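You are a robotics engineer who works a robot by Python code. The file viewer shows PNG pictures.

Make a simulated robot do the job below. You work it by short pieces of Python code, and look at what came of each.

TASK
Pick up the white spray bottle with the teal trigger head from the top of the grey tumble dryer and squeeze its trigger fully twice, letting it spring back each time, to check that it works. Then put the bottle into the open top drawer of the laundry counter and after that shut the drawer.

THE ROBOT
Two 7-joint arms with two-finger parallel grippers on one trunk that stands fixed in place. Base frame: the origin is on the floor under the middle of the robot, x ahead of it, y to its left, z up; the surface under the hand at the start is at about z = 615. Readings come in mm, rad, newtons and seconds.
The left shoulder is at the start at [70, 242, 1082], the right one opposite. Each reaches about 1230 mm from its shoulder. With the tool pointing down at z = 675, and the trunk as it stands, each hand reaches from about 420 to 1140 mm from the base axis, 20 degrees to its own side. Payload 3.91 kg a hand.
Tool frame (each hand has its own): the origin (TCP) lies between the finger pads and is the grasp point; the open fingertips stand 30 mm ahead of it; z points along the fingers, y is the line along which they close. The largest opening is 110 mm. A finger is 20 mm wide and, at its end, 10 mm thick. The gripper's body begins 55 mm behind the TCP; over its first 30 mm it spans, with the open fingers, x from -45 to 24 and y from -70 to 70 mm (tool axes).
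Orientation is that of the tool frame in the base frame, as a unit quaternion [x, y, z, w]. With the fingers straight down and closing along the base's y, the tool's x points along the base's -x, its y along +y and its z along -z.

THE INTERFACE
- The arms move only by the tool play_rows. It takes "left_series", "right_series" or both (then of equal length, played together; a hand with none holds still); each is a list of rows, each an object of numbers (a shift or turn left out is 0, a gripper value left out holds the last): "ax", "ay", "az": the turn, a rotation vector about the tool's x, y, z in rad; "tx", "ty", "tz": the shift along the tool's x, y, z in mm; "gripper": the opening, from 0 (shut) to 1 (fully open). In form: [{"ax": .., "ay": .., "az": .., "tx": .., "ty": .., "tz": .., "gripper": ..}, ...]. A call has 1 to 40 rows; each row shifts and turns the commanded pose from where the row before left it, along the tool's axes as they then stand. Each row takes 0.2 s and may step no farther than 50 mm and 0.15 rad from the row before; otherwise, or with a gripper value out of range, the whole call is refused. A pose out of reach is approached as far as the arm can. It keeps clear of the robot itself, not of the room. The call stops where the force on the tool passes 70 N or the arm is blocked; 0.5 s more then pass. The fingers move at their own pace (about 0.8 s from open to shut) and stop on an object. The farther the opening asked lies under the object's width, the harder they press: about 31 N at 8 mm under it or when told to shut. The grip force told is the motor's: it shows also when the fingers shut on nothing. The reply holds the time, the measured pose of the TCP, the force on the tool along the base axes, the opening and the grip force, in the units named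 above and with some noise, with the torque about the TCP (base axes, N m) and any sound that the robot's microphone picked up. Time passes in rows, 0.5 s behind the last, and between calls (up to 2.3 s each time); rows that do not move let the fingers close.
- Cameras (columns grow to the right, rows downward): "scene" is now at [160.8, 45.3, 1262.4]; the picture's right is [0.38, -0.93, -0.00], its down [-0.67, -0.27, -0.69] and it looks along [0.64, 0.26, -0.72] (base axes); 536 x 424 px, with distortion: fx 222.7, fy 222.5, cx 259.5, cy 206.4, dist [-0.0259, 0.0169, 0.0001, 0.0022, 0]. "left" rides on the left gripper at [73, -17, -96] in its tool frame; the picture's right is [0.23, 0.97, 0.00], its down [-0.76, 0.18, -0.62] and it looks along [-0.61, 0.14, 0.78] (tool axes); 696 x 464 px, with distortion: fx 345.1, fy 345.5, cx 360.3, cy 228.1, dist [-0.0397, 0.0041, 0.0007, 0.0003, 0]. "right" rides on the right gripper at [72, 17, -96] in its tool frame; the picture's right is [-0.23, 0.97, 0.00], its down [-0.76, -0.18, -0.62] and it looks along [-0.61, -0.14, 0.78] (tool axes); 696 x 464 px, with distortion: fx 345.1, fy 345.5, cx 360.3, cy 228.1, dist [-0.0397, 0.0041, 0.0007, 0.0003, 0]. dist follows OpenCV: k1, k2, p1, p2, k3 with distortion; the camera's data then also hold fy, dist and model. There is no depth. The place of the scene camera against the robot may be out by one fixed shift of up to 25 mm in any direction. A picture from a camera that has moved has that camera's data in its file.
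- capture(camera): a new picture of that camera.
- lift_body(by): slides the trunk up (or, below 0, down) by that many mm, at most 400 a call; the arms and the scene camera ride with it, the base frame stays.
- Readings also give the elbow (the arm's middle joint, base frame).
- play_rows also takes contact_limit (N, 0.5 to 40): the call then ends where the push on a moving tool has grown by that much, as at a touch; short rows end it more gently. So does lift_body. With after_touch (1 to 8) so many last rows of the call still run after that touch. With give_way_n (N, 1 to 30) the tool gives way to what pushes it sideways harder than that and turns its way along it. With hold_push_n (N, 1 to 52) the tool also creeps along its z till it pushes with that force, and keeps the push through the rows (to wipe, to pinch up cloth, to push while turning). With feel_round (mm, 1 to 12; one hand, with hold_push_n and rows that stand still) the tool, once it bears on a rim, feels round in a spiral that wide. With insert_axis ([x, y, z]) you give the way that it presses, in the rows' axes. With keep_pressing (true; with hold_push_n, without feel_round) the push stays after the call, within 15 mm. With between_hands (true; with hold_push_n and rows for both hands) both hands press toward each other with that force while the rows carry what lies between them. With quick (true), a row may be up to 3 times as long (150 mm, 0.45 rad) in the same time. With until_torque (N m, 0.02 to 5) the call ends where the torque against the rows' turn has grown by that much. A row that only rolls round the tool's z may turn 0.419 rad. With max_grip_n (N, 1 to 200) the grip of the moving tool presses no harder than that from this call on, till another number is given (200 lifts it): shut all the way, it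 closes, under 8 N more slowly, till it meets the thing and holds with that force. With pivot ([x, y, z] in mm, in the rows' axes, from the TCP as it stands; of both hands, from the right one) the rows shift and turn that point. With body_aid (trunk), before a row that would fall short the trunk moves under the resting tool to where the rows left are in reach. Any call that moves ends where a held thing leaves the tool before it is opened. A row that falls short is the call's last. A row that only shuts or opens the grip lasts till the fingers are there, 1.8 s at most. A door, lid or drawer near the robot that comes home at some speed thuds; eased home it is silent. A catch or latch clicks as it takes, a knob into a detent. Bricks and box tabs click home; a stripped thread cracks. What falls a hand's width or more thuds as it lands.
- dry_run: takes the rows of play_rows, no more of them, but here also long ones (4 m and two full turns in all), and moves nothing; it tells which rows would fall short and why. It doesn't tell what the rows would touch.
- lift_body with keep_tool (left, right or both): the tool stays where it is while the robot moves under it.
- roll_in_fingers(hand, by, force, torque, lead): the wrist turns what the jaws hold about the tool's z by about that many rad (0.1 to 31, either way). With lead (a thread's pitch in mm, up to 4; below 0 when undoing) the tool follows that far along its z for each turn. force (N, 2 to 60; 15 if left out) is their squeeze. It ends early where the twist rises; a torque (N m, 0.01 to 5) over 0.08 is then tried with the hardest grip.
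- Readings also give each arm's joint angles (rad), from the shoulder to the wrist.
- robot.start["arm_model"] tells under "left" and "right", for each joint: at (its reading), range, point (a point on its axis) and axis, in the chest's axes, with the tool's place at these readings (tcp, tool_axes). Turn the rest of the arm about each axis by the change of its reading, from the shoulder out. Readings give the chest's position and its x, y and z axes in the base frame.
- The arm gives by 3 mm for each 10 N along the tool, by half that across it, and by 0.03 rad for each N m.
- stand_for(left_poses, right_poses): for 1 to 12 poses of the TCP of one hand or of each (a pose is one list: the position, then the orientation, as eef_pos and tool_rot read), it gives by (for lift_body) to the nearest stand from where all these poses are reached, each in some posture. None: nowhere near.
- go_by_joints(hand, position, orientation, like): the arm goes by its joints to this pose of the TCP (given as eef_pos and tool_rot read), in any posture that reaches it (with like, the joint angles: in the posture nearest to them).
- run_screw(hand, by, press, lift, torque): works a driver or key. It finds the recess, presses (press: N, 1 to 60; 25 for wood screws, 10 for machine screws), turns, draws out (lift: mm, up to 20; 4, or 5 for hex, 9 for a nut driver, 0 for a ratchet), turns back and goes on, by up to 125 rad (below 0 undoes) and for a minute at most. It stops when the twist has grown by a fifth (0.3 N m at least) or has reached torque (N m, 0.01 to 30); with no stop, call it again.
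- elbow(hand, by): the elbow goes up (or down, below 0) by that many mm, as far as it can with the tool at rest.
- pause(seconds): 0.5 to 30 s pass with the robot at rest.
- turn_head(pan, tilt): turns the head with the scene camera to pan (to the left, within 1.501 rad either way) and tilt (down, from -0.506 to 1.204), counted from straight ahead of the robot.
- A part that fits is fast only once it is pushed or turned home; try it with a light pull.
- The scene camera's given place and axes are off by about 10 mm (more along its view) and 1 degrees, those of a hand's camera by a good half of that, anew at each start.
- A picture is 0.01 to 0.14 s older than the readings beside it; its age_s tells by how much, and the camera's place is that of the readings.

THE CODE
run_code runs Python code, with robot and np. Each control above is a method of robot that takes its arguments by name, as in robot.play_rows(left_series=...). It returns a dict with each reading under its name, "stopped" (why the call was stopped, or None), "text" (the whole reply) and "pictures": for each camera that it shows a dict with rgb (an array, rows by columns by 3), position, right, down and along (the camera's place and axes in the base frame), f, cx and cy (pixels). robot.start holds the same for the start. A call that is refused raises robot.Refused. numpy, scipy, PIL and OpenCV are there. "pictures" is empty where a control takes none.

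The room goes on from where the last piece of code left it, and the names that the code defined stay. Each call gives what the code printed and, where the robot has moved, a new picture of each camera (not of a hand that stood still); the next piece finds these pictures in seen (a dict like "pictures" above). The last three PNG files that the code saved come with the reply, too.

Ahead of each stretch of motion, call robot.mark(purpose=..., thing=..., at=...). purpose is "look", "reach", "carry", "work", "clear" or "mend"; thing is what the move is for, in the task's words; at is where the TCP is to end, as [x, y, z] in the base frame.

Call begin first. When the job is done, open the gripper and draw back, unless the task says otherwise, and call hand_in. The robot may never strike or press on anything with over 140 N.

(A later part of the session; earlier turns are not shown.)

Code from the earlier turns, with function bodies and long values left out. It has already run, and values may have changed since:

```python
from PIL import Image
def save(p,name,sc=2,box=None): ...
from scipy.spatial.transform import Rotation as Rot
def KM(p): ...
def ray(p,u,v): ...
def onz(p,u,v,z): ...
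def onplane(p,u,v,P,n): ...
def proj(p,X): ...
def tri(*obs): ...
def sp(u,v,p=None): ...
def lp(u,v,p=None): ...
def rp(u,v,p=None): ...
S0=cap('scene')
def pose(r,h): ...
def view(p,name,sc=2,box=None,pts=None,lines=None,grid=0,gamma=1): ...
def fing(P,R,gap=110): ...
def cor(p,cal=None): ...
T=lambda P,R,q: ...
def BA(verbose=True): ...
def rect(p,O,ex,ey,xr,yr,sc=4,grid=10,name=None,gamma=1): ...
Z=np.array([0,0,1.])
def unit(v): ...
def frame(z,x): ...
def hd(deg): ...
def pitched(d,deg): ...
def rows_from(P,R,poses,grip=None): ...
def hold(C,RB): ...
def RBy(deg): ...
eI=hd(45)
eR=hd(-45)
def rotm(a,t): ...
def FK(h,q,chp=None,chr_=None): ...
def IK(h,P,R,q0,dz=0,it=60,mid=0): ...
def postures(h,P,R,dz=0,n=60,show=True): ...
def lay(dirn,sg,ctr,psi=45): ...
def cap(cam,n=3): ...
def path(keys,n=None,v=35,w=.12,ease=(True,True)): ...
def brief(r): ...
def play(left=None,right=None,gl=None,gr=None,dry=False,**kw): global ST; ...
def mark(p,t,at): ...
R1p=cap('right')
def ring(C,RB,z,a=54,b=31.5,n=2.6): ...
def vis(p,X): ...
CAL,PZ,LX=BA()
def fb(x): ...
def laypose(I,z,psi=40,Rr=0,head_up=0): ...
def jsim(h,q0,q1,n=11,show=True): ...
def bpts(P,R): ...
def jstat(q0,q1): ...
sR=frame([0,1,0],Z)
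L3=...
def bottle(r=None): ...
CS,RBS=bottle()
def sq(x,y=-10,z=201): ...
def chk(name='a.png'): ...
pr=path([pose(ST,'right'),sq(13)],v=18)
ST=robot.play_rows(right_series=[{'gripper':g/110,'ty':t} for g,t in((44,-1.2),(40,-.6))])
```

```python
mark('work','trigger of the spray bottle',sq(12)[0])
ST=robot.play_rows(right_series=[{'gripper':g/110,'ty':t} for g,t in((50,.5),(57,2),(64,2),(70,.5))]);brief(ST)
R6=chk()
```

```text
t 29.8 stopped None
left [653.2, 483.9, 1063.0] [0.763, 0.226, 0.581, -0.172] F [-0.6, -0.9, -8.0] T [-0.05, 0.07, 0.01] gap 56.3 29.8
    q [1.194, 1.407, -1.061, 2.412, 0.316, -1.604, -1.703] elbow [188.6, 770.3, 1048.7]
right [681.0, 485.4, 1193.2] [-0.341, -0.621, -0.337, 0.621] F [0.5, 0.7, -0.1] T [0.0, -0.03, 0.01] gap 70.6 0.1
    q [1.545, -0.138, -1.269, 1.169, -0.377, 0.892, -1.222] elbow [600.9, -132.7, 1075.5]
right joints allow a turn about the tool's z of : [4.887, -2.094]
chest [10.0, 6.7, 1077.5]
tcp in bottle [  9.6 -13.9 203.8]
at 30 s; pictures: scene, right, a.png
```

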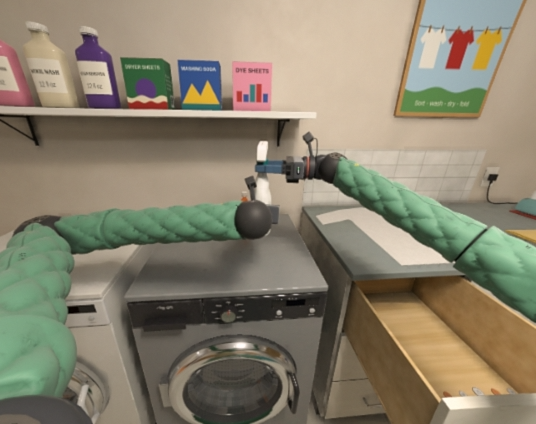

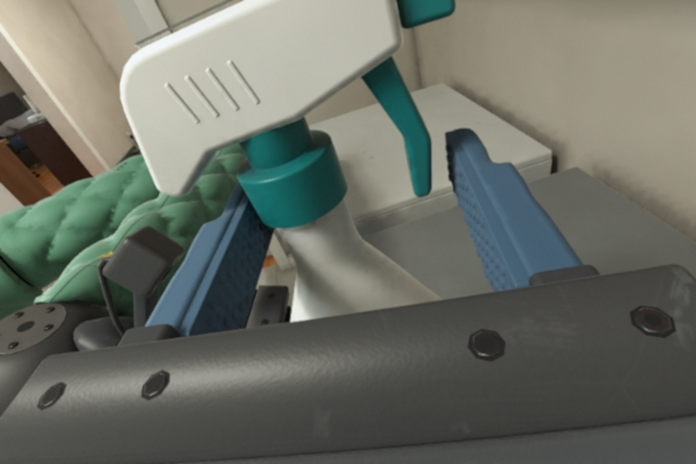

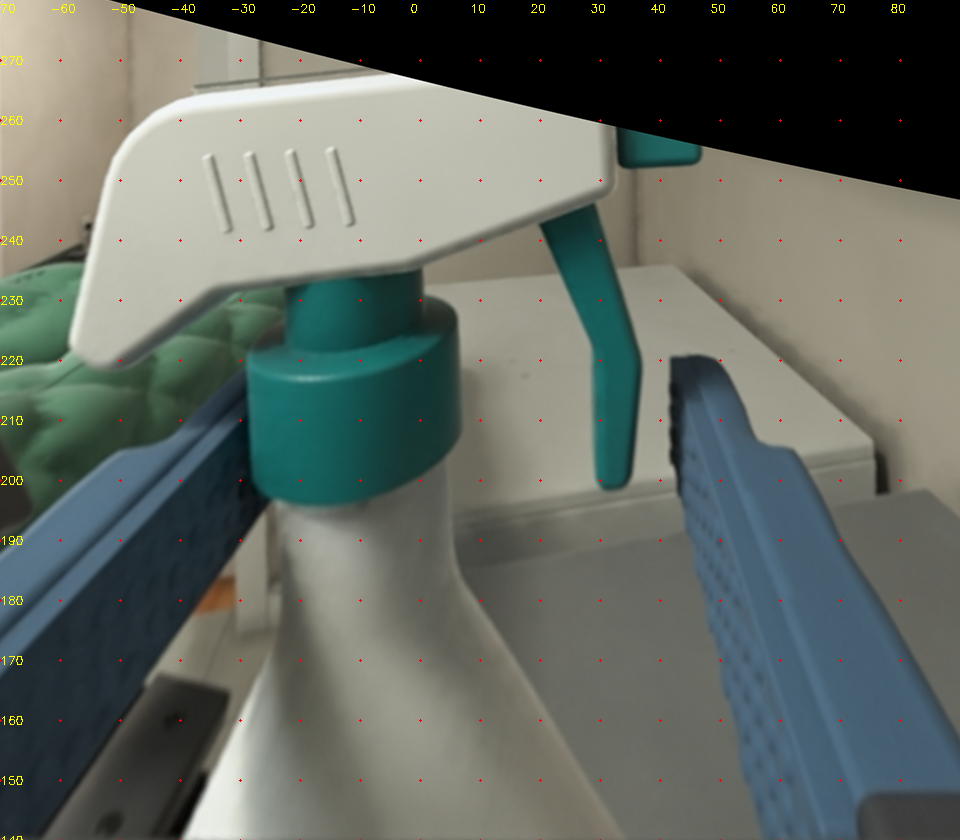

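```python
L4=cap('left')
mark('work','trigger of the spray bottle',sq(7)[0])
ST=robot.play_rows(right_series=[{'gripper':g/110,'ty':t,'tx':x} for g,t,x in((64,0,-1.5),(58,-1,0),(52,-1.5,0),(46,-1,0),(40,0,0))]);brief(ST)
R7=chk();L5=cap('left')
Image.fromarray(np.hstack([view(p,None,1.5,(220,0,580,320),grid=20) for p in(L3,L4,L5)])).save('b.png')
```

```text
t 31.1 stopped None
left [654.2, 482.4, 1062.9] [0.761, 0.224, 0.585, -0.171] F [1.1, 1.6, -7.8] T [-0.2, 0.06, 0.01] gap 56.2 30.0
    q [1.194, 1.408, -1.063, 2.412, 0.309, -1.595, -1.7] elbow [186.0, 771.8, 1052.0]
right [677.4, 484.3, 1191.7] [-0.341, -0.619, -0.338, 0.621] F [-0.7, -2.1, 0.3] T [-0.07, 0.17, -0.01] gap 48.9 30.1
    q [1.539, -0.131, -1.269, 1.185, -0.379, 0.881, -1.22] elbow [601.2, -137.1, 1073.3]
right joints allow a turn about the tool's z of : [4.887, -2.094]
heard : click
chest [10.0, 6.6, 1077.5]
tcp in bottle [  7.1 -11.2 202.2]
at 31 s; pictures: scene, right, a.png, b.png
```

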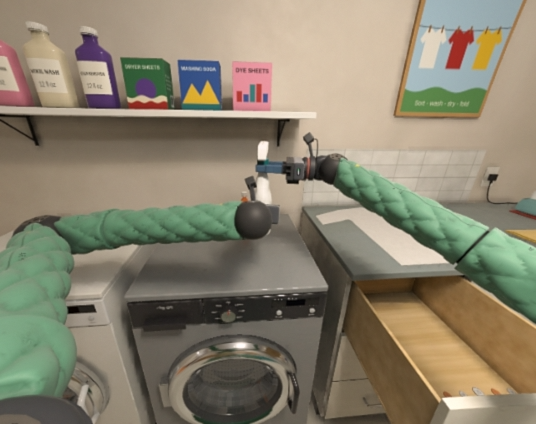

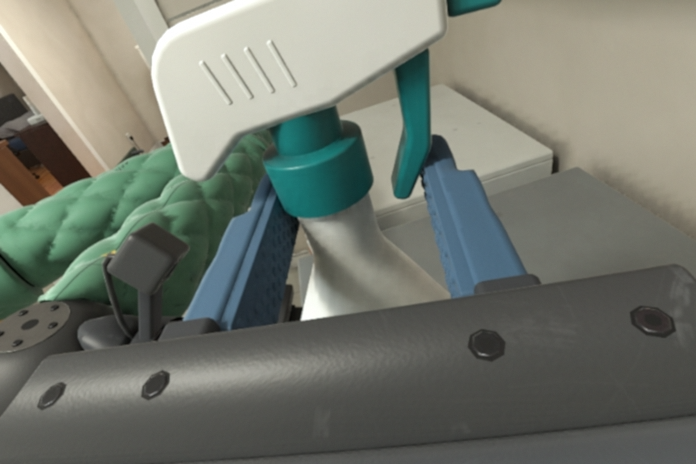

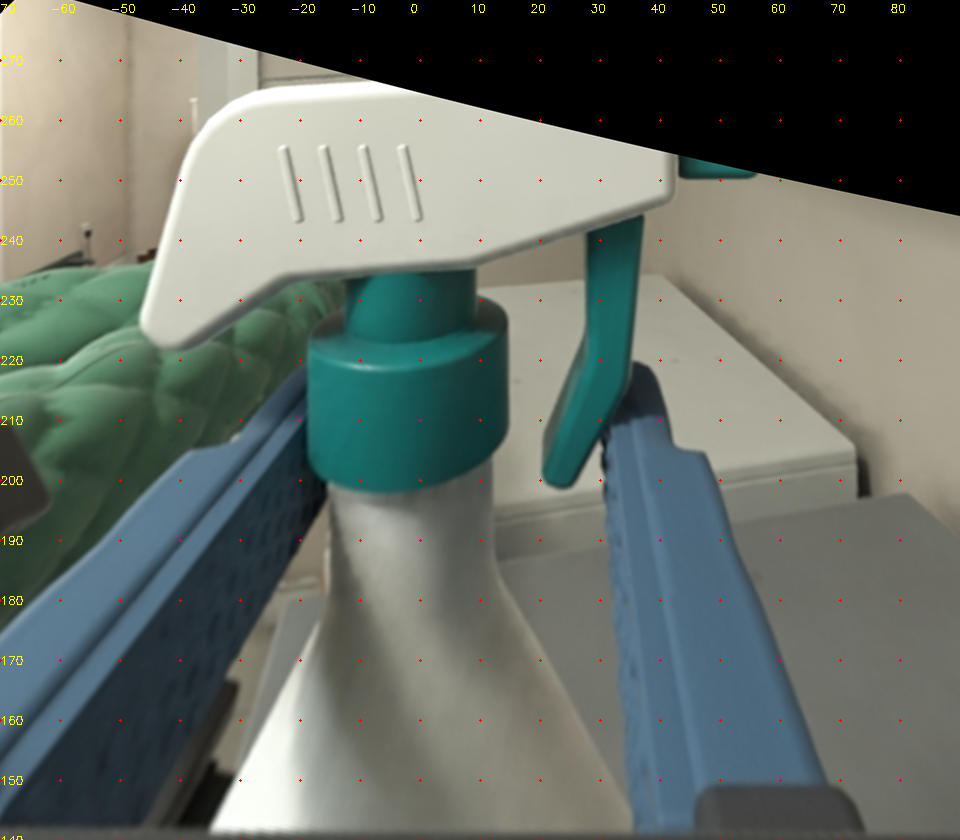

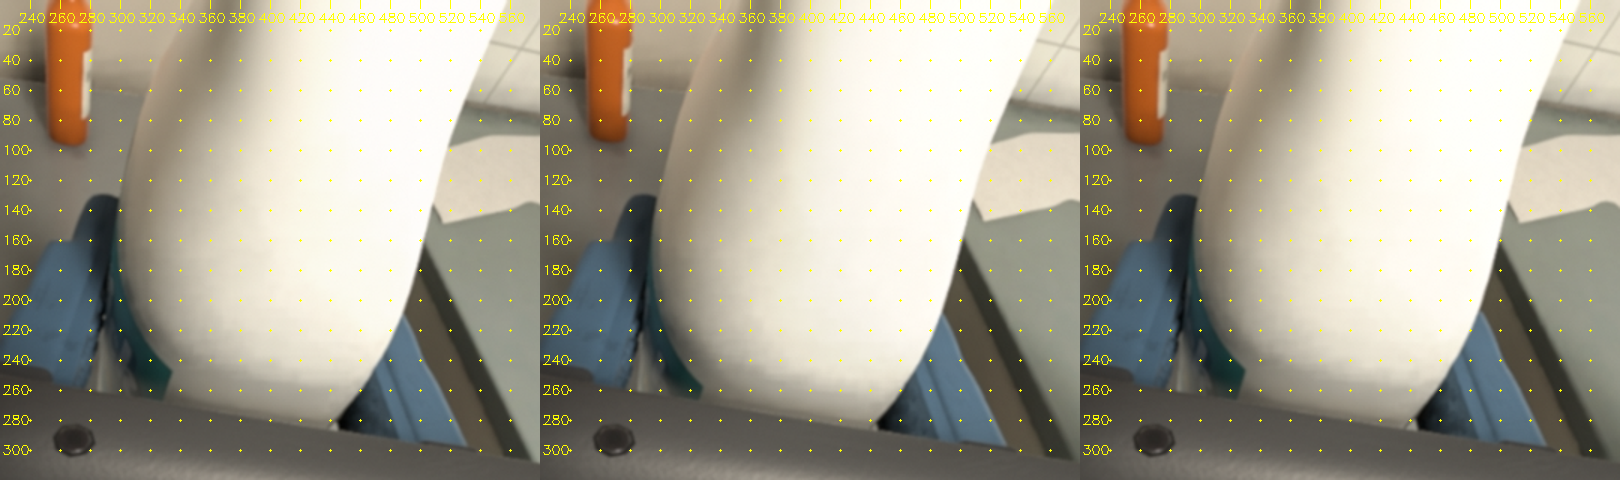

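```python
mark('work','trigger of the spray bottle',sq(14)[0])
ST=robot.play_rows(right_series=[{'gripper':g/110,'ty':t} for g,t in((48,.5),(52,2),(56,2),(60,2),(65,1),(74,0))]);brief(ST)
R8=chk();L6=cap('left')
Image.fromarray(np.hstack([view(p,None,1.5,(220,0,580,320),grid=20) for p in(L3,L5,L6)])).save('b.png')
```

```text
t 32.9 stopped None
left [653.9, 482.3, 1062.9] [0.761, 0.225, 0.583, -0.173] F [0.7, -0.6, -6.9] T [-0.06, 0.08, -0.01] gap 56.2 30.1
    q [1.194, 1.405, -1.063, 2.412, 0.311, -1.606, -1.703] elbow [191.0, 771.0, 1048.4]
right [683.9, 489.2, 1190.7] [0.34, 0.622, 0.338, -0.619] F [-0.1, -0.3, 0.2] T [0.01, 0.04, 0.0] gap 73.7 0.0
    q [1.543, -0.145, -1.267, 1.155, -0.382, 0.899, -1.229] elbow [602.8, -131.8, 1071.1]
right joints allow a turn about the tool's z of : [4.887, -2.094]
chest [10.0, 6.8, 1077.5]
tcp in bottle [ 15.2 -10.4 201.2]
at 33 s; pictures: scene, right, a.png, b.png
```

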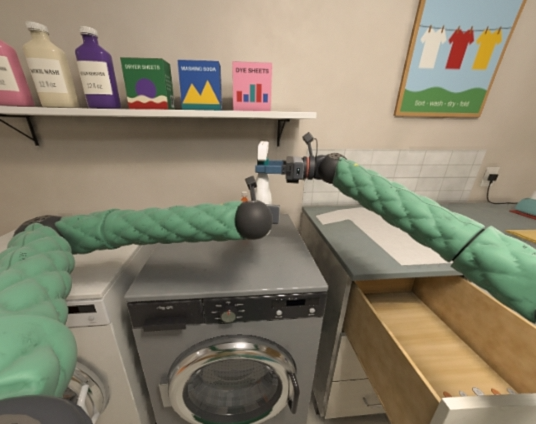

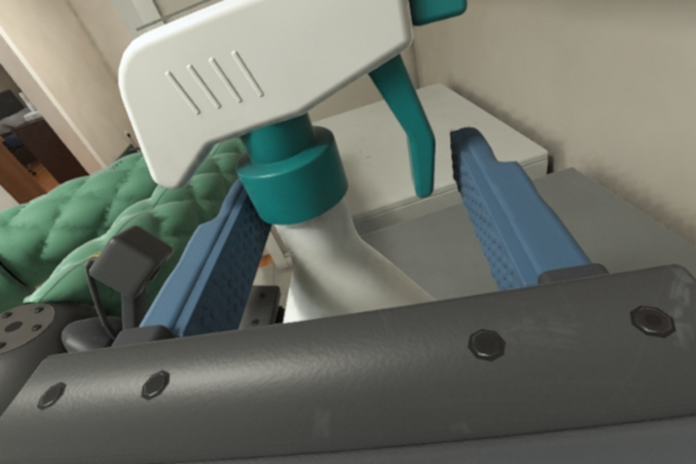

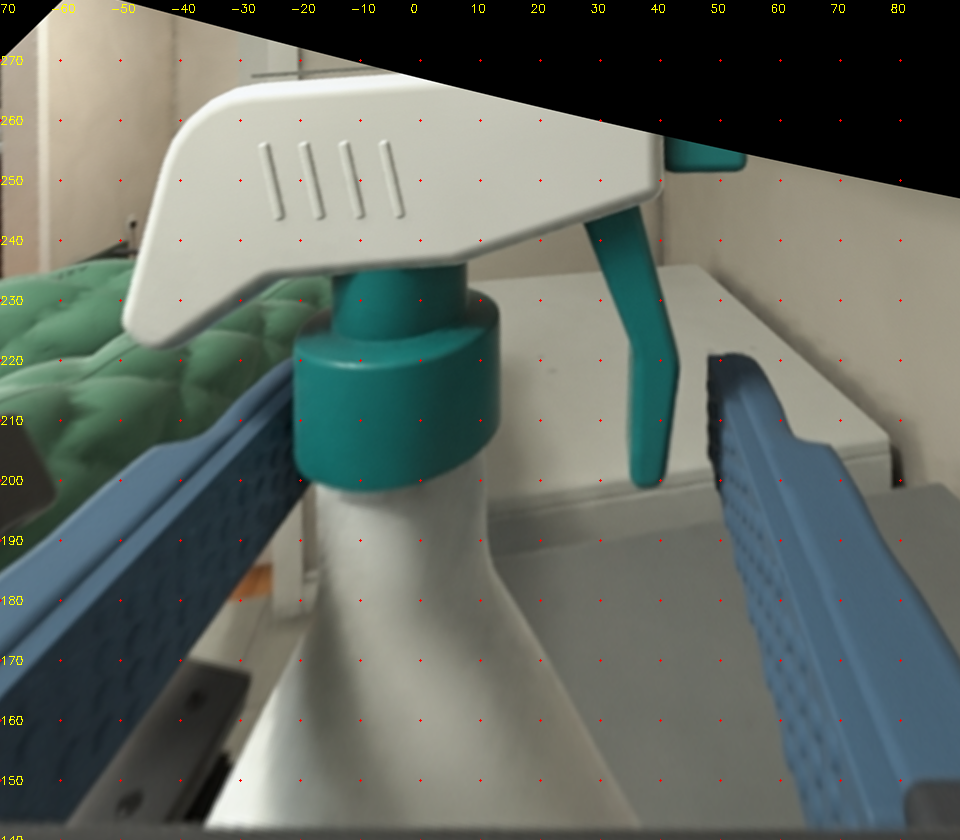

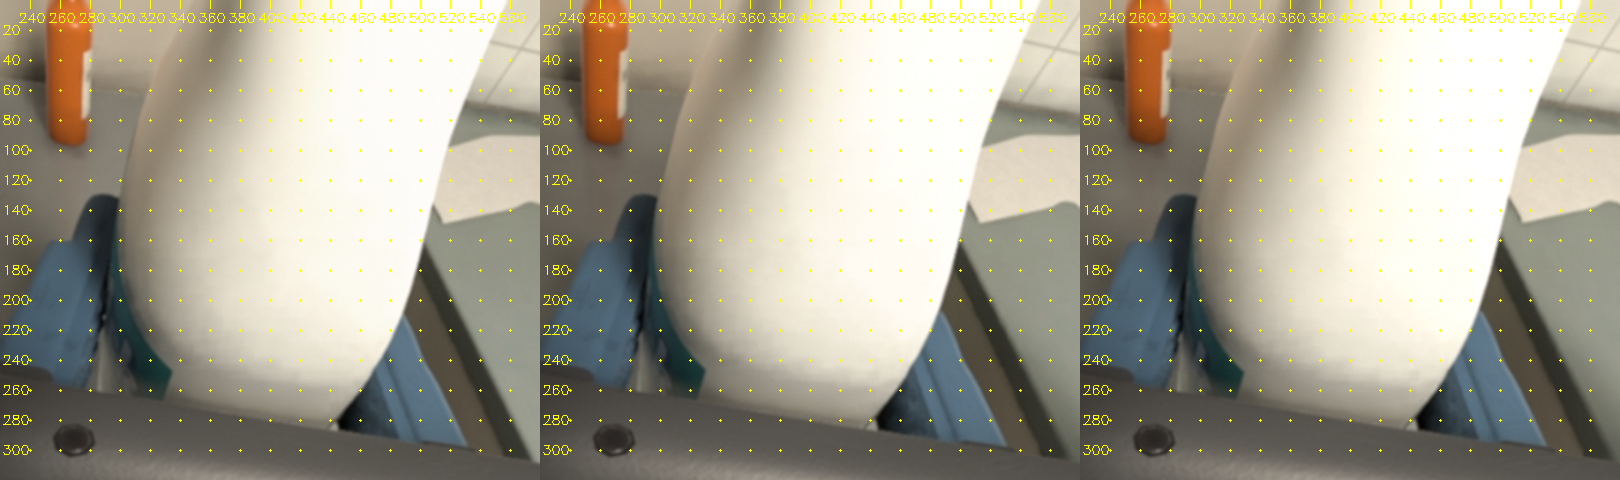

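```python
D0=(LX['drFLi']+LX['drFRi'])/2;D0[2]=0
def dw(I,R,z): return D0+I*eI+R*eR+z*Z
def wd(P): P=np.array(P,float)-D0;return np.stack([P@eI,P@eR,P[...,2]],-1)
Sc,R1c=cor(S0),cor(R1p)
for n,uv in dict(hL=(378,237),hR=(405.5,226.5),low=(326,273.3)).items(): print(n,wd(onplane(Sc,*uv,dw(-16,0,0),eI)))
print('counter',wd(LX['cntFL']),'dryer',wd(LX['dryFR']),'door',wd(LX['h1']),wd(LX['h3']))
print('left wall foot',wd(onz(R1c,400,145,615)),'top',wd(onplane(Sc,320,197,dw(0,-199,0),eR)),'jars',wd(onz(R1c,328,135,665)),wd(onz(R1c,320.5,166,665)))
RW=(dw(-95,190,965),frame(pitched(hd(70),15),Z))
r0=pose(ST,'right');zb=r0[1][:,2]
pr=path([r0,(r0[0]-50*zb-3*r0[1][:,1],r0[1]),(r0[0]-110*zb-4*r0[1][:,1],r0[1]),(dw(130,-70,1120),frame(pitched(hd(95),8),Z)),RW],v=40)
q=np.array(ST['right_joint angles']);print(len(pr))
RPush=frame(pitched(eI,30),Z)
for i,p in enumerate(pr+path([RW,(dw(-60,0,815),RPush),(dw(270,0,815),RPush)])):
    q,e=IK('right',*p,q);pts=FK('right',q)[2]
    if i%3==0: print(wd(p[0]).round(),round(e,1),'elbow',wd(pts[3]).round(),'wrist',wd(pts[5]).round(),q.round(2))
qS=np.array(ST['left_joint angles'])
for zD,psi,q0 in((1020,20,[1.9,.5,-2.2]),(1000,20,[2.1,.5,-2.4])):
    DU=hold(*laypose(220,zD,psi));qD,e=IK('left',*DU,np.array(q0+[1.8,.9,-1.1,.7]));print(qD,jstat(qS,qD));jsim('left',qS,qD,7)
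```

```text
hL [-16.    -52.583 720.8  ]
hR [-16.     56.903 722.028]
low [ -16.    -204.884  595.957]
counter [ 308.752 -226.512  876.941] dryer [ 299.461 -303.681  846.183] door [328.573 608.984 703.373] [328.521 804.034 460.221]
left wall foot [ 258.258 -192.414  615.   ] top [ 115.786 -199.     821.558] jars [ 119.833 -168.207  665.   ] [ 120.115 -111.927  665.   ]
27
[ 427. -478. 1191.] 0.0 elbow [ -64. -111. 1071.] wrist [ 387. -292. 1192.] [ 1.53 -0.15 -1.27  1.12 -0.38  0.93 -1.24]
[ 406. -396. 1191.] 0.0 elbow [ -96.  -66. 1066.] wrist [ 366. -210. 1192.] [ 1.52 -0.05 -1.25  1.14 -0.37  1.   -1.25]
[ 362. -294. 1187.] 0.0 elbow [-167.    8. 1065.] wrist [ 301. -114. 1193.] [ 1.52  0.14 -1.26  1.28 -0.39  0.95 -1.2 ]
[ 288. -207. 1172.] 0.0 elbow [-267.   77. 1061.] wrist [ 204.  -37. 1186.] [ 1.51  0.36 -1.28  1.48 -0.42  0.86 -1.15]
[ 199. -129. 1147.] 0.0 elbow [-385.  122. 1056.] wrist [  94.   27. 1168.] [ 1.49  0.59 -1.3   1.67 -0.45  0.78 -1.11]
[ 113.  -54. 1112.] 0.0 elbow [-501.  139. 1048.] wrist [ -12.   87. 1140.] [ 1.46  0.81 -1.32  1.79 -0.48  0.74 -1.11]
[  38.   24. 1069.] 0.0 elbow [-600.  133. 1039.] wrist [-104.  146. 1104.] [ 1.41  0.99 -1.32  1.84 -0.49  0.73 -1.14]
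[ -29.  103. 1020.] 0.0 elbow [-676.  116. 1032.] wrist [-184.  205. 1062.] [ 1.35  1.13 -1.32  1.83 -0.49  0.74 -1.21]
[-84. 175. 974.] 0.0 elbow [-724.   99. 1028.] wrist [-249.  257. 1022.] [ 1.28  1.22 -1.32  1.77 -0.48  0.74 -1.29]
[-95. 184. 960.] 0.1 elbow [-734.   94. 1028.] wrist [-262.  260. 1011.] [ 1.27  1.24 -1.33  1.78 -0.48  0.72 -1.3 ]
[-97. 118. 908.] 0.1 elbow [-756.   85. 1035.] wrist [-267.  171.  972.] [ 1.29  1.29 -1.46  1.97 -0.7   0.45 -1.09]
[-85.  39. 846.] 0.0 elbow [-729.   99. 1086.] wrist [-255.   61.  929.] [ 1.67  1.24 -2.01  2.16 -1.92  0.14  0.2 ]
[-43. -11. 806.] 0.0 elbow [-683.  109. 1001.] wrist [-208.  -11.  901.] [ 1.26  1.14 -1.62  2.22 -2.54  0.46  0.78]
[ 36. -28. 793.] 0.0 elbow [-598.  124.  972.] wrist [-129.  -28.  888.] [ 1.24  0.97 -1.59  2.12 -2.59  0.52  0.84]
[142. -21. 798.] 0.0 elbow [-495.  128.  970.] wrist [-23. -21. 894.] [ 1.3   0.78 -1.6   1.93 -2.52  0.53  0.82]
[248.  -4. 812.] 0.0 elbow [-395.  117.  990.] wrist [ 84.  -4. 907.] [ 1.38  0.61 -1.64  1.69 -2.39  0.48  0.75]
[ 2.058  0.089 -2.199  1.585  0.909 -1.51   0.619] dev 73 bottle low 898 tcp sink 49 elbow low 1038
    0.0 [ 644.  477. 1076.] dev 0 up [-0.01 -0.01  1.  ] n [0.84 0.54 0.01] elb [ 190.  771. 1054.]
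    0.17 [ 727.  391. 1030.] dev 51 up [-0.06  0.38  0.92] n [ 0.84  0.52 -0.17] elb [ 303.  731. 1039.]
    0.33 [791. 283. 998.] dev 72 up [-0.1   0.65  0.76] n [ 0.81  0.49 -0.31] elb [ 407.  667. 1057.]
    0.5 [835. 173. 981.] dev 72 up [-0.19  0.79  0.58] n [ 0.77  0.49 -0.41] elb [ 492.  583. 1103.]
    0.67 [864.  77. 975.] dev 63 up [-0.35  0.83  0.43] n [ 0.72  0.53 -0.45] elb [ 548.  484. 1169.]
    0.83 [887.   3. 987.] dev 43 up [-0.54  0.8   0.25] n [ 0.68  0.6  -0.43] elb [ 571.  375. 1244.]
    1.0 [ 911.  -52. 1025.] dev 0 up [-0.71  0.71  0.  ] n [ 0.66  0.66 -0.34] elb [ 559.  261. 1316.]
[ 2.102  0.029 -2.303  1.585  0.972 -1.437  0.694] dev 70 bottle low 876 tcp sink 52 elbow low 1038
    0.0 [ 644.  477. 1076.] dev 0 up [-0.01 -0.01  1.  ] n [0.84 0.54 0.01] elb [ 190.  771. 1054.]
    0.17 [ 729.  381. 1023.] dev 50 up [-0.04  0.4   0.92] n [ 0.84  0.51 -0.18] elb [ 308.  729. 1039.]
    0.33 [790. 264. 986.] dev 68 up [-0.07  0.67  0.74] n [ 0.82  0.46 -0.34] elb [ 416.  660. 1060.]
    0.5 [830. 150. 962.] dev 70 up [-0.15  0.81  0.57] n [ 0.77  0.46 -0.44] elb [ 501.  571. 1111.]
    0.67 [856.  56. 952.] dev 67 up [-0.31  0.85  0.43] n [ 0.72  0.51 -0.48] elb [ 554.  466. 1182.]
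    0.83 [881.  -9. 962.] dev 49 up [-0.53  0.81  0.26] n [ 0.68  0.59 -0.44] elb [ 570.  351. 1261.]
    1.0 [ 911.  -52. 1005.] dev 0 up [-0.71  0.71  0.  ] n [ 0.66  0.66 -0.34] elb [ 550.  232. 1335.]
at 33 s; pictures: none, as the robot has not moved
```

```python
if play(right=pr,dry=True):
    mark('clear','trigger of the spray bottle',RW[0]);play(right=pr,gr=np.interp(np.arange(len(pr)),[0,3,8],[78/110,80/110,1]))
R9=cap('right');L7=cap('left')
Image.fromarray(np.hstack([view(p,None,1.5,(220,0,580,320),grid=20) for p in(L6,L7)])).save('b.png')
```

```text
every row is in reach
t 39.4 stopped None
left [653.7, 481.3, 1064.5] [0.761, 0.225, 0.583, -0.173] F [0.8, -0.1, -7.3] T [-0.08, 0.1, 0.02] gap 56.2 29.5
    q [1.166, 1.414, -1.049, 2.405, 0.305, -1.585, -1.695] elbow [186.7, 774.2, 1053.9]
right [789.8, -357.6, 962.5] [0.65, 0.453, 0.498, -0.352] F [-0.1, -0.4, 0.1] T [-0.02, 0.0, 0.0] gap 109.6 0.0
    q [1.267, 1.25, -1.318, 1.777, -0.464, 0.74, -1.307] elbow [266.7, -745.4, 1026.8]
right joints allow a turn about the tool's z of : [4.887, -2.094]
chest [7.9, -0.8, 1081.0]
at 39 s; pictures: scene, right, b.png
```

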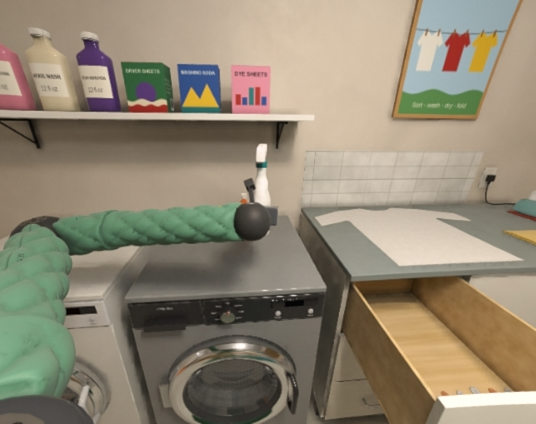

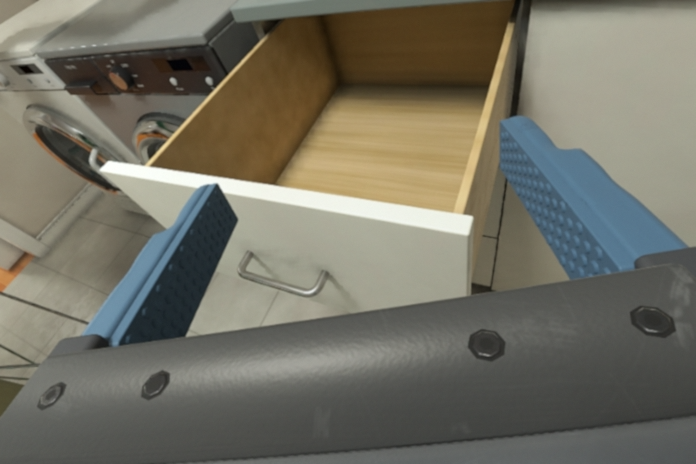

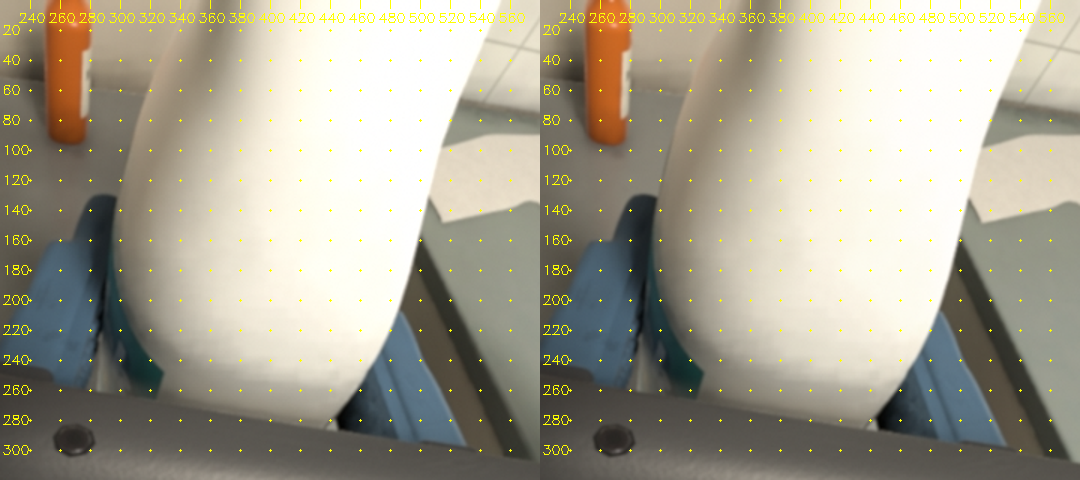

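```python
qS=np.array(ST['left_joint angles'])
DU=hold(*laypose(215,1000,22));qD,e=IK('left',*DU,np.array([1.9,.5,-2.2,1.8,.9,-1.1,.7]));print(qD,jstat(qS,qD))
mark('carry','white spray bottle',DU[0])
ST=robot.go_by_joints(hand='left',position=DU[0].tolist(),orientation=Rot.from_matrix(DU[1]).as_quat().tolist(),like=qD.tolist());brief(ST)
def blines(C,RB): return [ring(C,RB,z,53.7,29) for z in(0,100)]+[C+np.array([[0,0,0],[0,0,265],[-28,0,265],[60,0,265],[60,0,250]])@RB.T]
def dlines(d=0): return [[dw(d,-192,615),dw(d+493,-192,615),dw(d+493,192,615),dw(d,192,615)],[dw(d,-192,821),dw(d+493,-192,821),dw(d+493,192,821),dw(d,192,821)],[dw(d-16,-212,596),dw(d-16,-212,851),dw(d-16,212,851),dw(d-16,212,596)],[dw(309,-226,878),dw(309,400,878)]]
S5=cap('scene');R10=cap('right');L8=cap('left')
view(cor(S5),'a.png',5,(300,130,536,330),lines=blines(*bottle()))
view(cor(R10),'b.png',2,lines=blines(*bottle())+dlines())
```

```text
[ 2.036  0.088 -2.194  1.587  0.918 -1.502  0.636] dev 74 bottle low 883 tcp sink 45 elbow low 1034
t 45.6 stopped None
left [908.5, -54.6, 1004.6] [0.384, 0.731, 0.47, 0.313] F [0.1, -0.3, -7.4] T [-0.17, -0.05, -0.01] gap 56.2 29.6
    q [2.018, 0.131, -2.136, 1.623, 0.873, -1.552, 0.62] elbow [564.8, 280.2, 1299.4]
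right [789.7, -359.7, 964.1] [0.649, 0.453, 0.499, -0.353] F [1.0, -0.6, 0.0] T [-0.01, -0.03, -0.04] gap 109.6 0.0
    q [1.274, 1.253, -1.319, 1.791, -0.473, 0.731, -1.297] elbow [267.2, -744.5, 1033.4]
chest [11.8, -5.4, 1082.9]
at 46 s; pictures: scene, left, a.png, b.png
```

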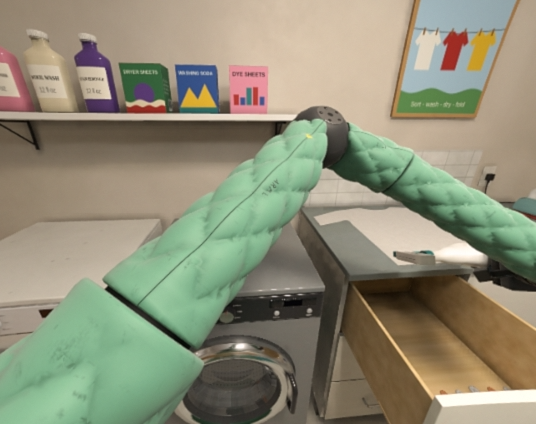

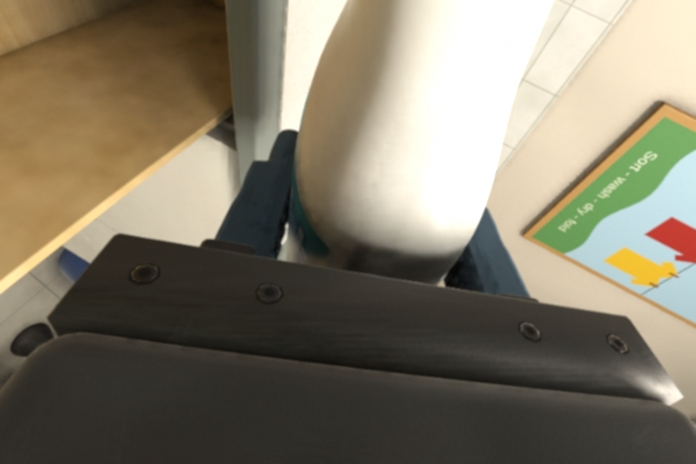

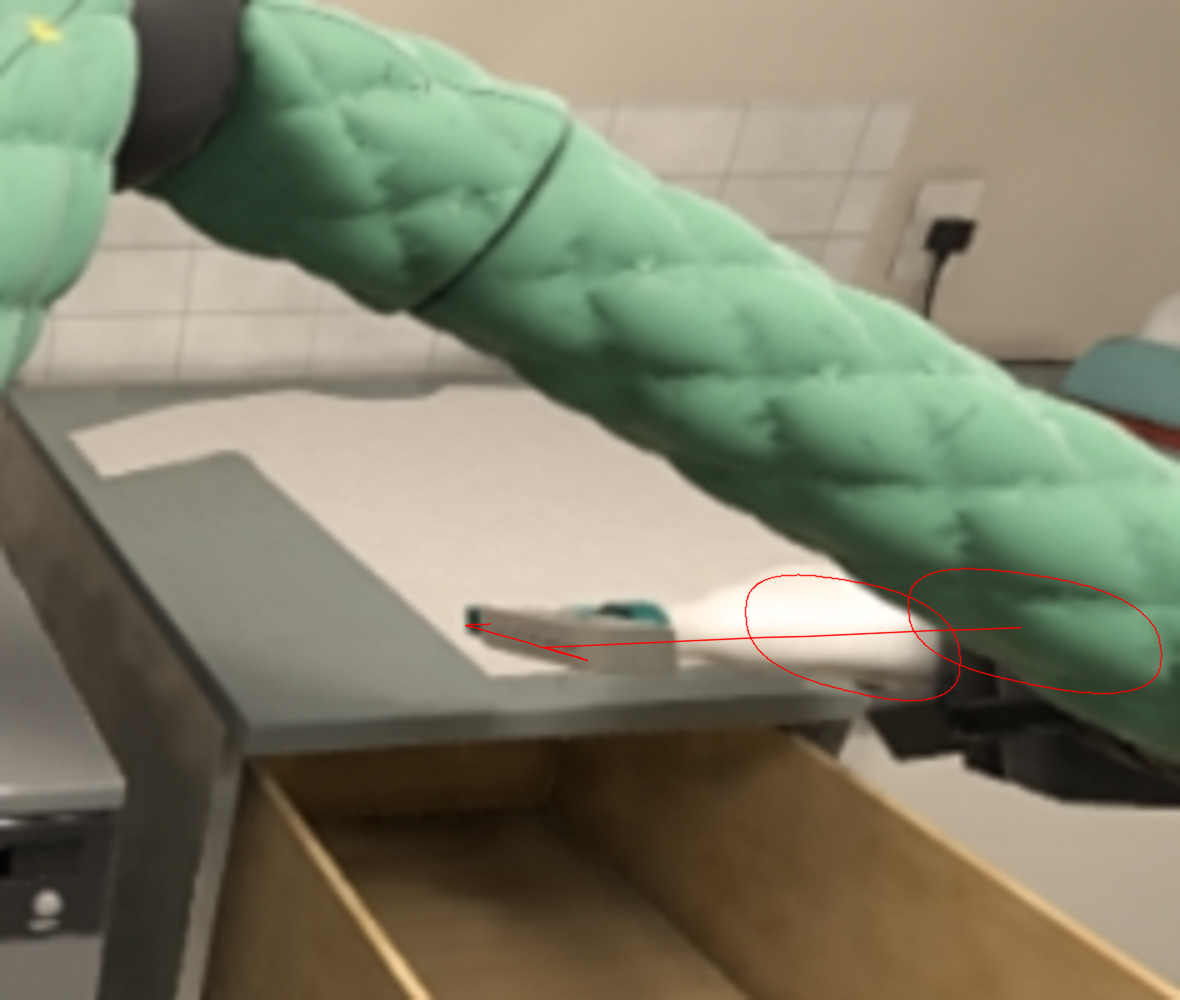

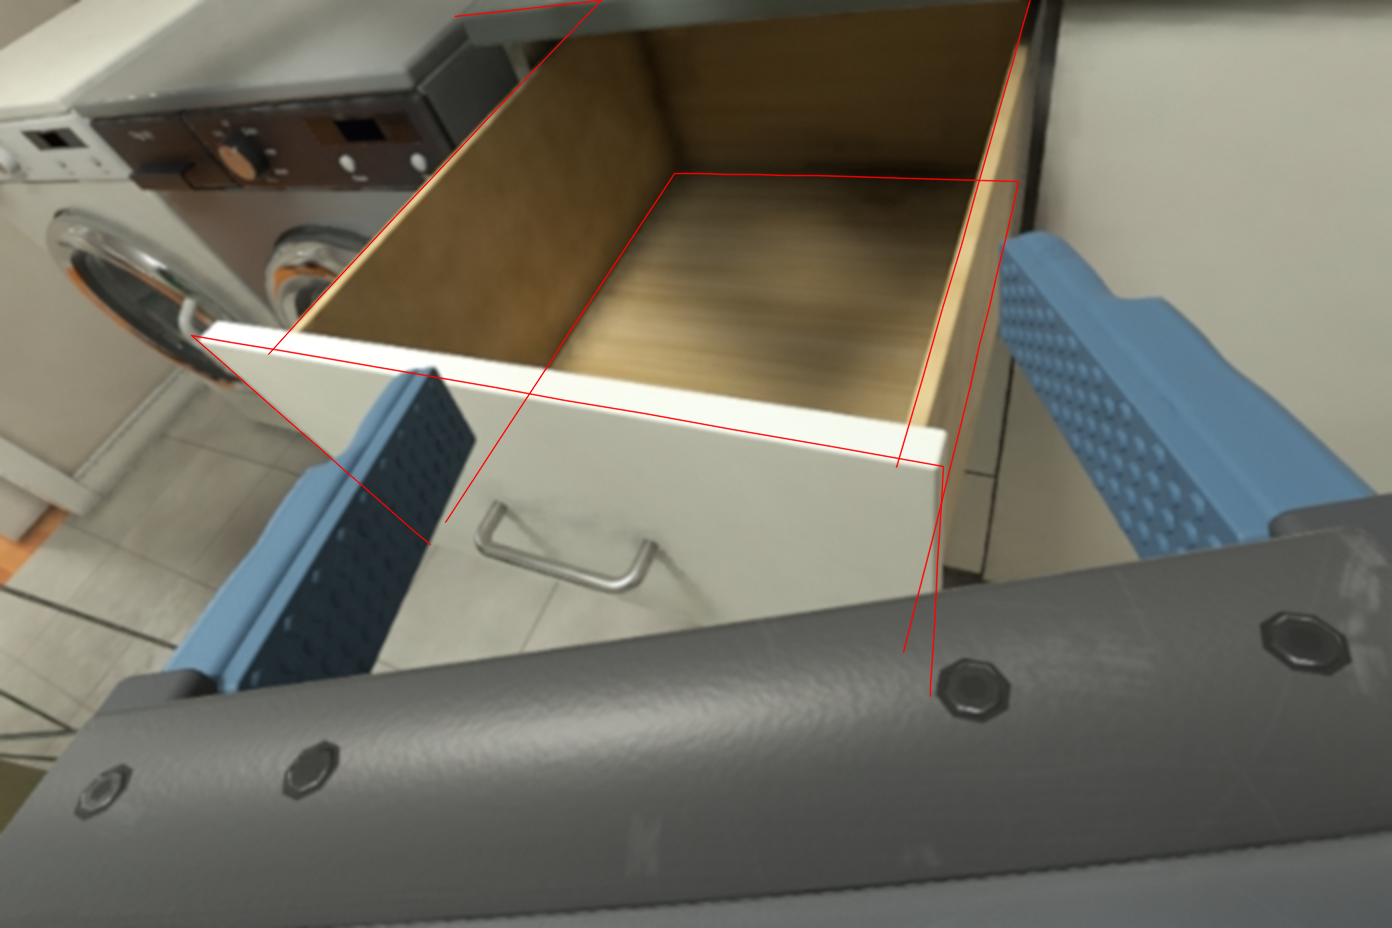

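```python
BOX={'front':([-16,-212,596],[0,212,851]),'lwall':([0,-205,600],[500,-192,822]),'rwall':([0,192,600],[500,205,822]),'counter':([309,-227,825],[900,900,878]),'dryer':([297,-900,0],[870,-300,850])}
def clear(pts,rad=0):
    X=wd(np.array(pts));return {k:int((np.linalg.norm(np.maximum(0,np.maximum(np.array(a)-X,X-np.array(b))),axis=1)-rad).min()) for k,(a,b) in BOX.items()}
HP=np.array([[x,y,z] for x in(-45,24) for y in(-70,70) for z in(-55,-90)]+[[x,y,30] for x in(-10,10) for y in(-42,42)]+[[90,-17,-96],[73,-40,-96]],float)
def simL(pl,step=2,bot=True):
    q=np.array(ST['left_joint angles']);m=999
    for i,p in enumerate(pl):
        q,e=IK('left',*p,q);pts=FK('left',q)[2]
        ca=clear(np.linspace(pts[5],pts[3],20),np.linspace(46,62,20));cb=clear(np.vstack(([bpts(*p)] if bot else [])+[p[0]+HP@p[1].T]))
        m=min(m,*ca.values(),*cb.values())
        if i%step==0 or i==len(pl)-1: print(wd(p[0]).round(),round(e,1),'elb',wd(pts[3]).round(),'arm',ca,'hand',min(cb.items(),key=lambda t:t[1]))
    return m
keys=[pose(ST,'left')]+[hold(*laypose(*a)) for a in((218,880,28),(232,810,30),(275,750,32),(320,692,35))]
pl=path(keys,v=22);m=simL(pl);print(len(pl),m)
if m>=18 and play(pl,dry=True):
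    mark('carry','white spray bottle',pl[-1][0]);play(pl)
    R11=cap('right');view(cor(R11),'b.png',5,(250,0,530,220),lines=blines(*bottle())+dlines(),gamma=.7)
```

```text
[ 203.   59. 1001.] 0.3 elb [ 198. -412. 1285.] arm {'front': 175, 'lwall': 263, 'rwall': 262, 'counter': 288, 'dryer': 332} hand ('counter', 93)
[203.  59. 977.] 0.1 elb [ 201. -408. 1272.] arm {'front': 155, 'lwall': 247, 'rwall': 246, 'counter': 274, 'dryer': 317} hand ('counter', 71)
[204.  59. 937.] 0.3 elb [ 207. -401. 1248.] arm {'front': 122, 'lwall': 218, 'rwall': 220, 'counter': 251, 'dryer': 292} hand ('counter', 42)
[205.  59. 896.] 0.3 elb [ 211. -395. 1222.] arm {'front': 90, 'lwall': 190, 'rwall': 195, 'counter': 227, 'dryer': 266} hand ('counter', 31)
[209.  59. 855.] 0.3 elb [ 214. -389. 1197.] arm {'front': 58, 'lwall': 161, 'rwall': 173, 'counter': 202, 'dryer': 239} hand ('counter', 27)
[220.  59. 816.] 0.3 elb [ 218. -386. 1171.] arm {'front': 37, 'lwall': 132, 'rwall': 155, 'counter': 176, 'dryer': 212} hand ('counter', 35)
[242.  59. 782.] 0.0 elb [ 224. -388. 1148.] arm {'front': 43, 'lwall': 108, 'rwall': 144, 'counter': 147, 'dryer': 184} hand ('counter', 29)
[269.  59. 751.] 0.0 elb [ 230. -391. 1126.] arm {'front': 67, 'lwall': 85, 'rwall': 138, 'counter': 117, 'dryer': 156} hand ('counter', 42)
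[294.  59. 719.] 0.0 elb [ 235. -394. 1103.] arm {'front': 95, 'lwall': 64, 'rwall': 136, 'counter': 89, 'dryer': 129} hand ('counter', 26)
[307.  59. 702.] 0.1 elb [ 236. -396. 1090.] arm {'front': 110, 'lwall': 51, 'rwall': 136, 'counter': 75, 'dryer': 115} hand ('counter', 32)
[309.  59. 700.] 0.0 elb [ 236. -396. 1088.] arm {'front': 112, 'lwall': 49, 'rwall': 136, 'counter': 73, 'dryer': 113} hand ('counter', 33)
20 26
every row is in reach
t 50.1 stopped None
left [982.3, 20.9, 699.6] [0.391, 0.79, 0.379, 0.281] F [0.4, -0.4, -7.4] T [-0.2, -0.08, -0.03] gap 56.2 29.4
    q [1.613, 0.187, -2.178, 1.356, 0.695, -1.267, 0.682] elbow [608.5, 313.2, 1079.3]
right [789.7, -359.8, 964.0] [0.649, 0.453, 0.499, -0.353] F [-0.1, -0.5, -0.3] T [-0.01, -0.01, 0.0] gap 109.6 0.1
    q [1.276, 1.255, -1.318, 1.791, -0.473, 0.733, -1.293] elbow [267.1, -746.8, 1027.9]
left joints allow a turn about the tool's z of : [3.84, -3.491]
chest [11.3, -3.4, 1078.5]
at 50 s; pictures: scene, left, b.png
```

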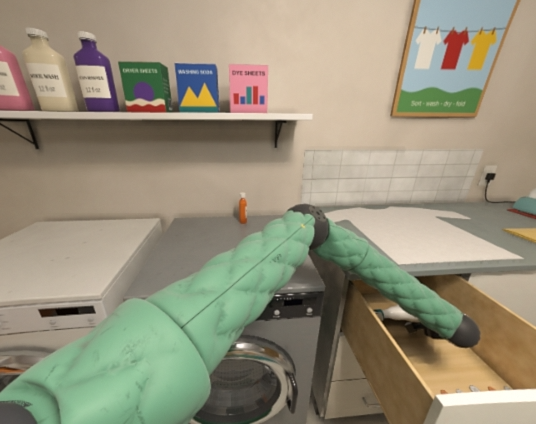

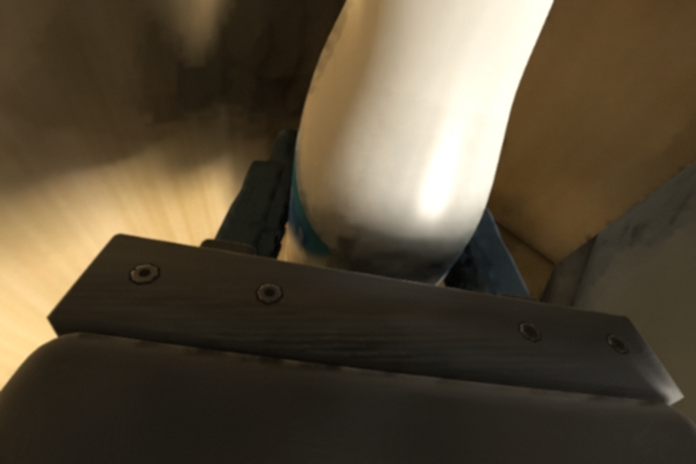

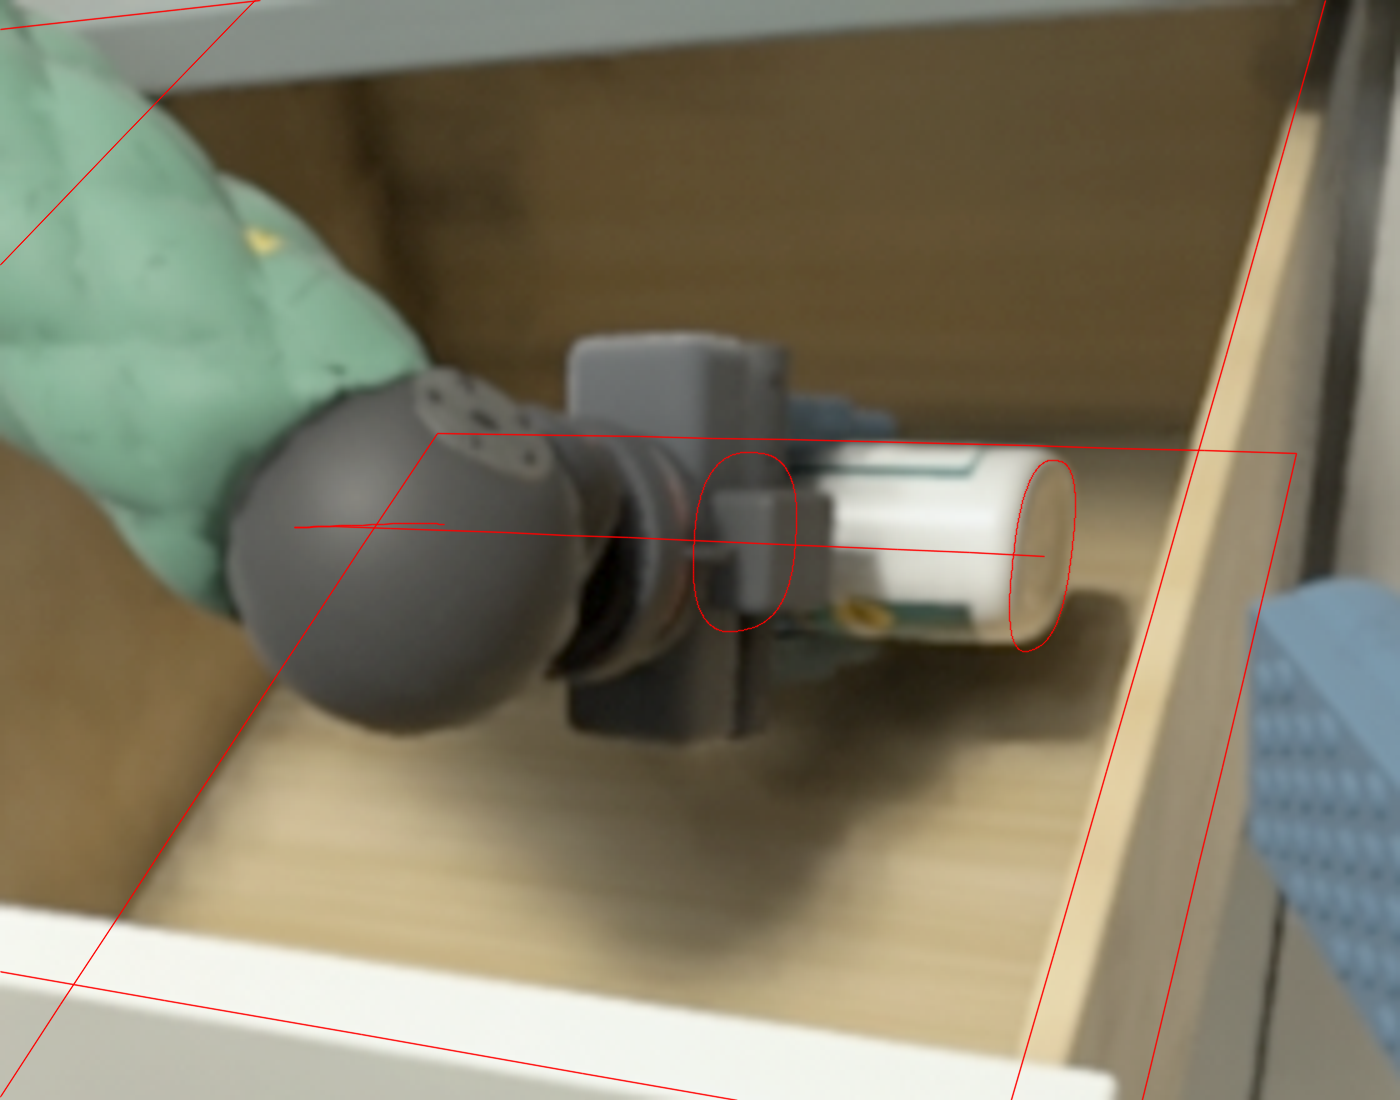

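```python
pl=path([pose(ST,'left'),hold(*laypose(320,668,36,10)),hold(*laypose(320,650,36,10))],v=5,w=.02);m=simL(pl,3);print(len(pl),m)
if m>=12:
    mark('carry','white spray bottle',hold(*laypose(320,658,36,10))[0]);play(pl,contact_limit=5)
    C,RB=bottle();print(wd(C+70*RB[:,2]))
    R12=cap('right');view(cor(R12),'b.png',5,(250,0,530,220),lines=blines(*bottle()),gamma=.6)
    L9=cap('left');view(L9,'a.png',2,gamma=.55)
```

```text
[309.  58. 699.] 0.0 elb [ 244. -406. 1070.] arm {'front': 112, 'lwall': 41, 'rwall': 136, 'counter': 67, 'dryer': 99} hand ('counter', 34)
[309.  63. 690.] 0.0 elb [ 241. -401. 1063.] arm {'front': 113, 'lwall': 38, 'rwall': 131, 'counter': 66, 'dryer': 96} hand ('counter', 40)
[309.  68. 677.] 0.0 elb [ 236. -397. 1053.] arm {'front': 114, 'lwall': 31, 'rwall': 126, 'counter': 64, 'dryer': 91} hand ('counter', 49)
[309.  69. 664.] 0.0 elb [ 233. -394. 1043.] arm {'front': 114, 'lwall': 21, 'rwall': 126, 'counter': 61, 'dryer': 85} hand ('rwall', 49)
[309.  69. 658.] 0.0 elb [ 232. -394. 1039.] arm {'front': 114, 'lwall': 17, 'rwall': 126, 'counter': 60, 'dryer': 83} hand ('rwall', 49)
13 17
t 52.9 stopped stopped in row 12 (left hand): the force on the tool changed by as much as was asked; the commanded pose now lies on the row's line, as far along as the tool got
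left [989.8, 12.0, 664.8] [0.391, 0.793, 0.373, 0.28] F [-0.1, -0.4, -7.7] T [-0.2, -0.08, 0.03] gap 56.2 29.9
    q [1.555, 0.152, -2.182, 1.276, 0.681, -1.232, 0.686] elbow [607.4, 295.5, 1051.2]
right [789.9, -359.7, 963.9] [0.649, 0.453, 0.498, -0.353] F [0.9, 0.0, -0.5] T [0.0, -0.03, 0.0] gap 109.6 0.2
    q [1.274, 1.255, -1.323, 1.791, -0.469, 0.731, -1.302] elbow [266.6, -746.6, 1030.6]
left joints allow a turn about the tool's z of : [3.84, -3.491]
stopped in row 12 (left hand) : the force on the tool changed by as much as was asked; the commanded pose now lies on the row's line, as far along as the tool got
chest [12.1, -4.4, 1081.7]
[318.96   72.571 656.846]
at 53 s; pictures: scene, left, b.png, a.png
```

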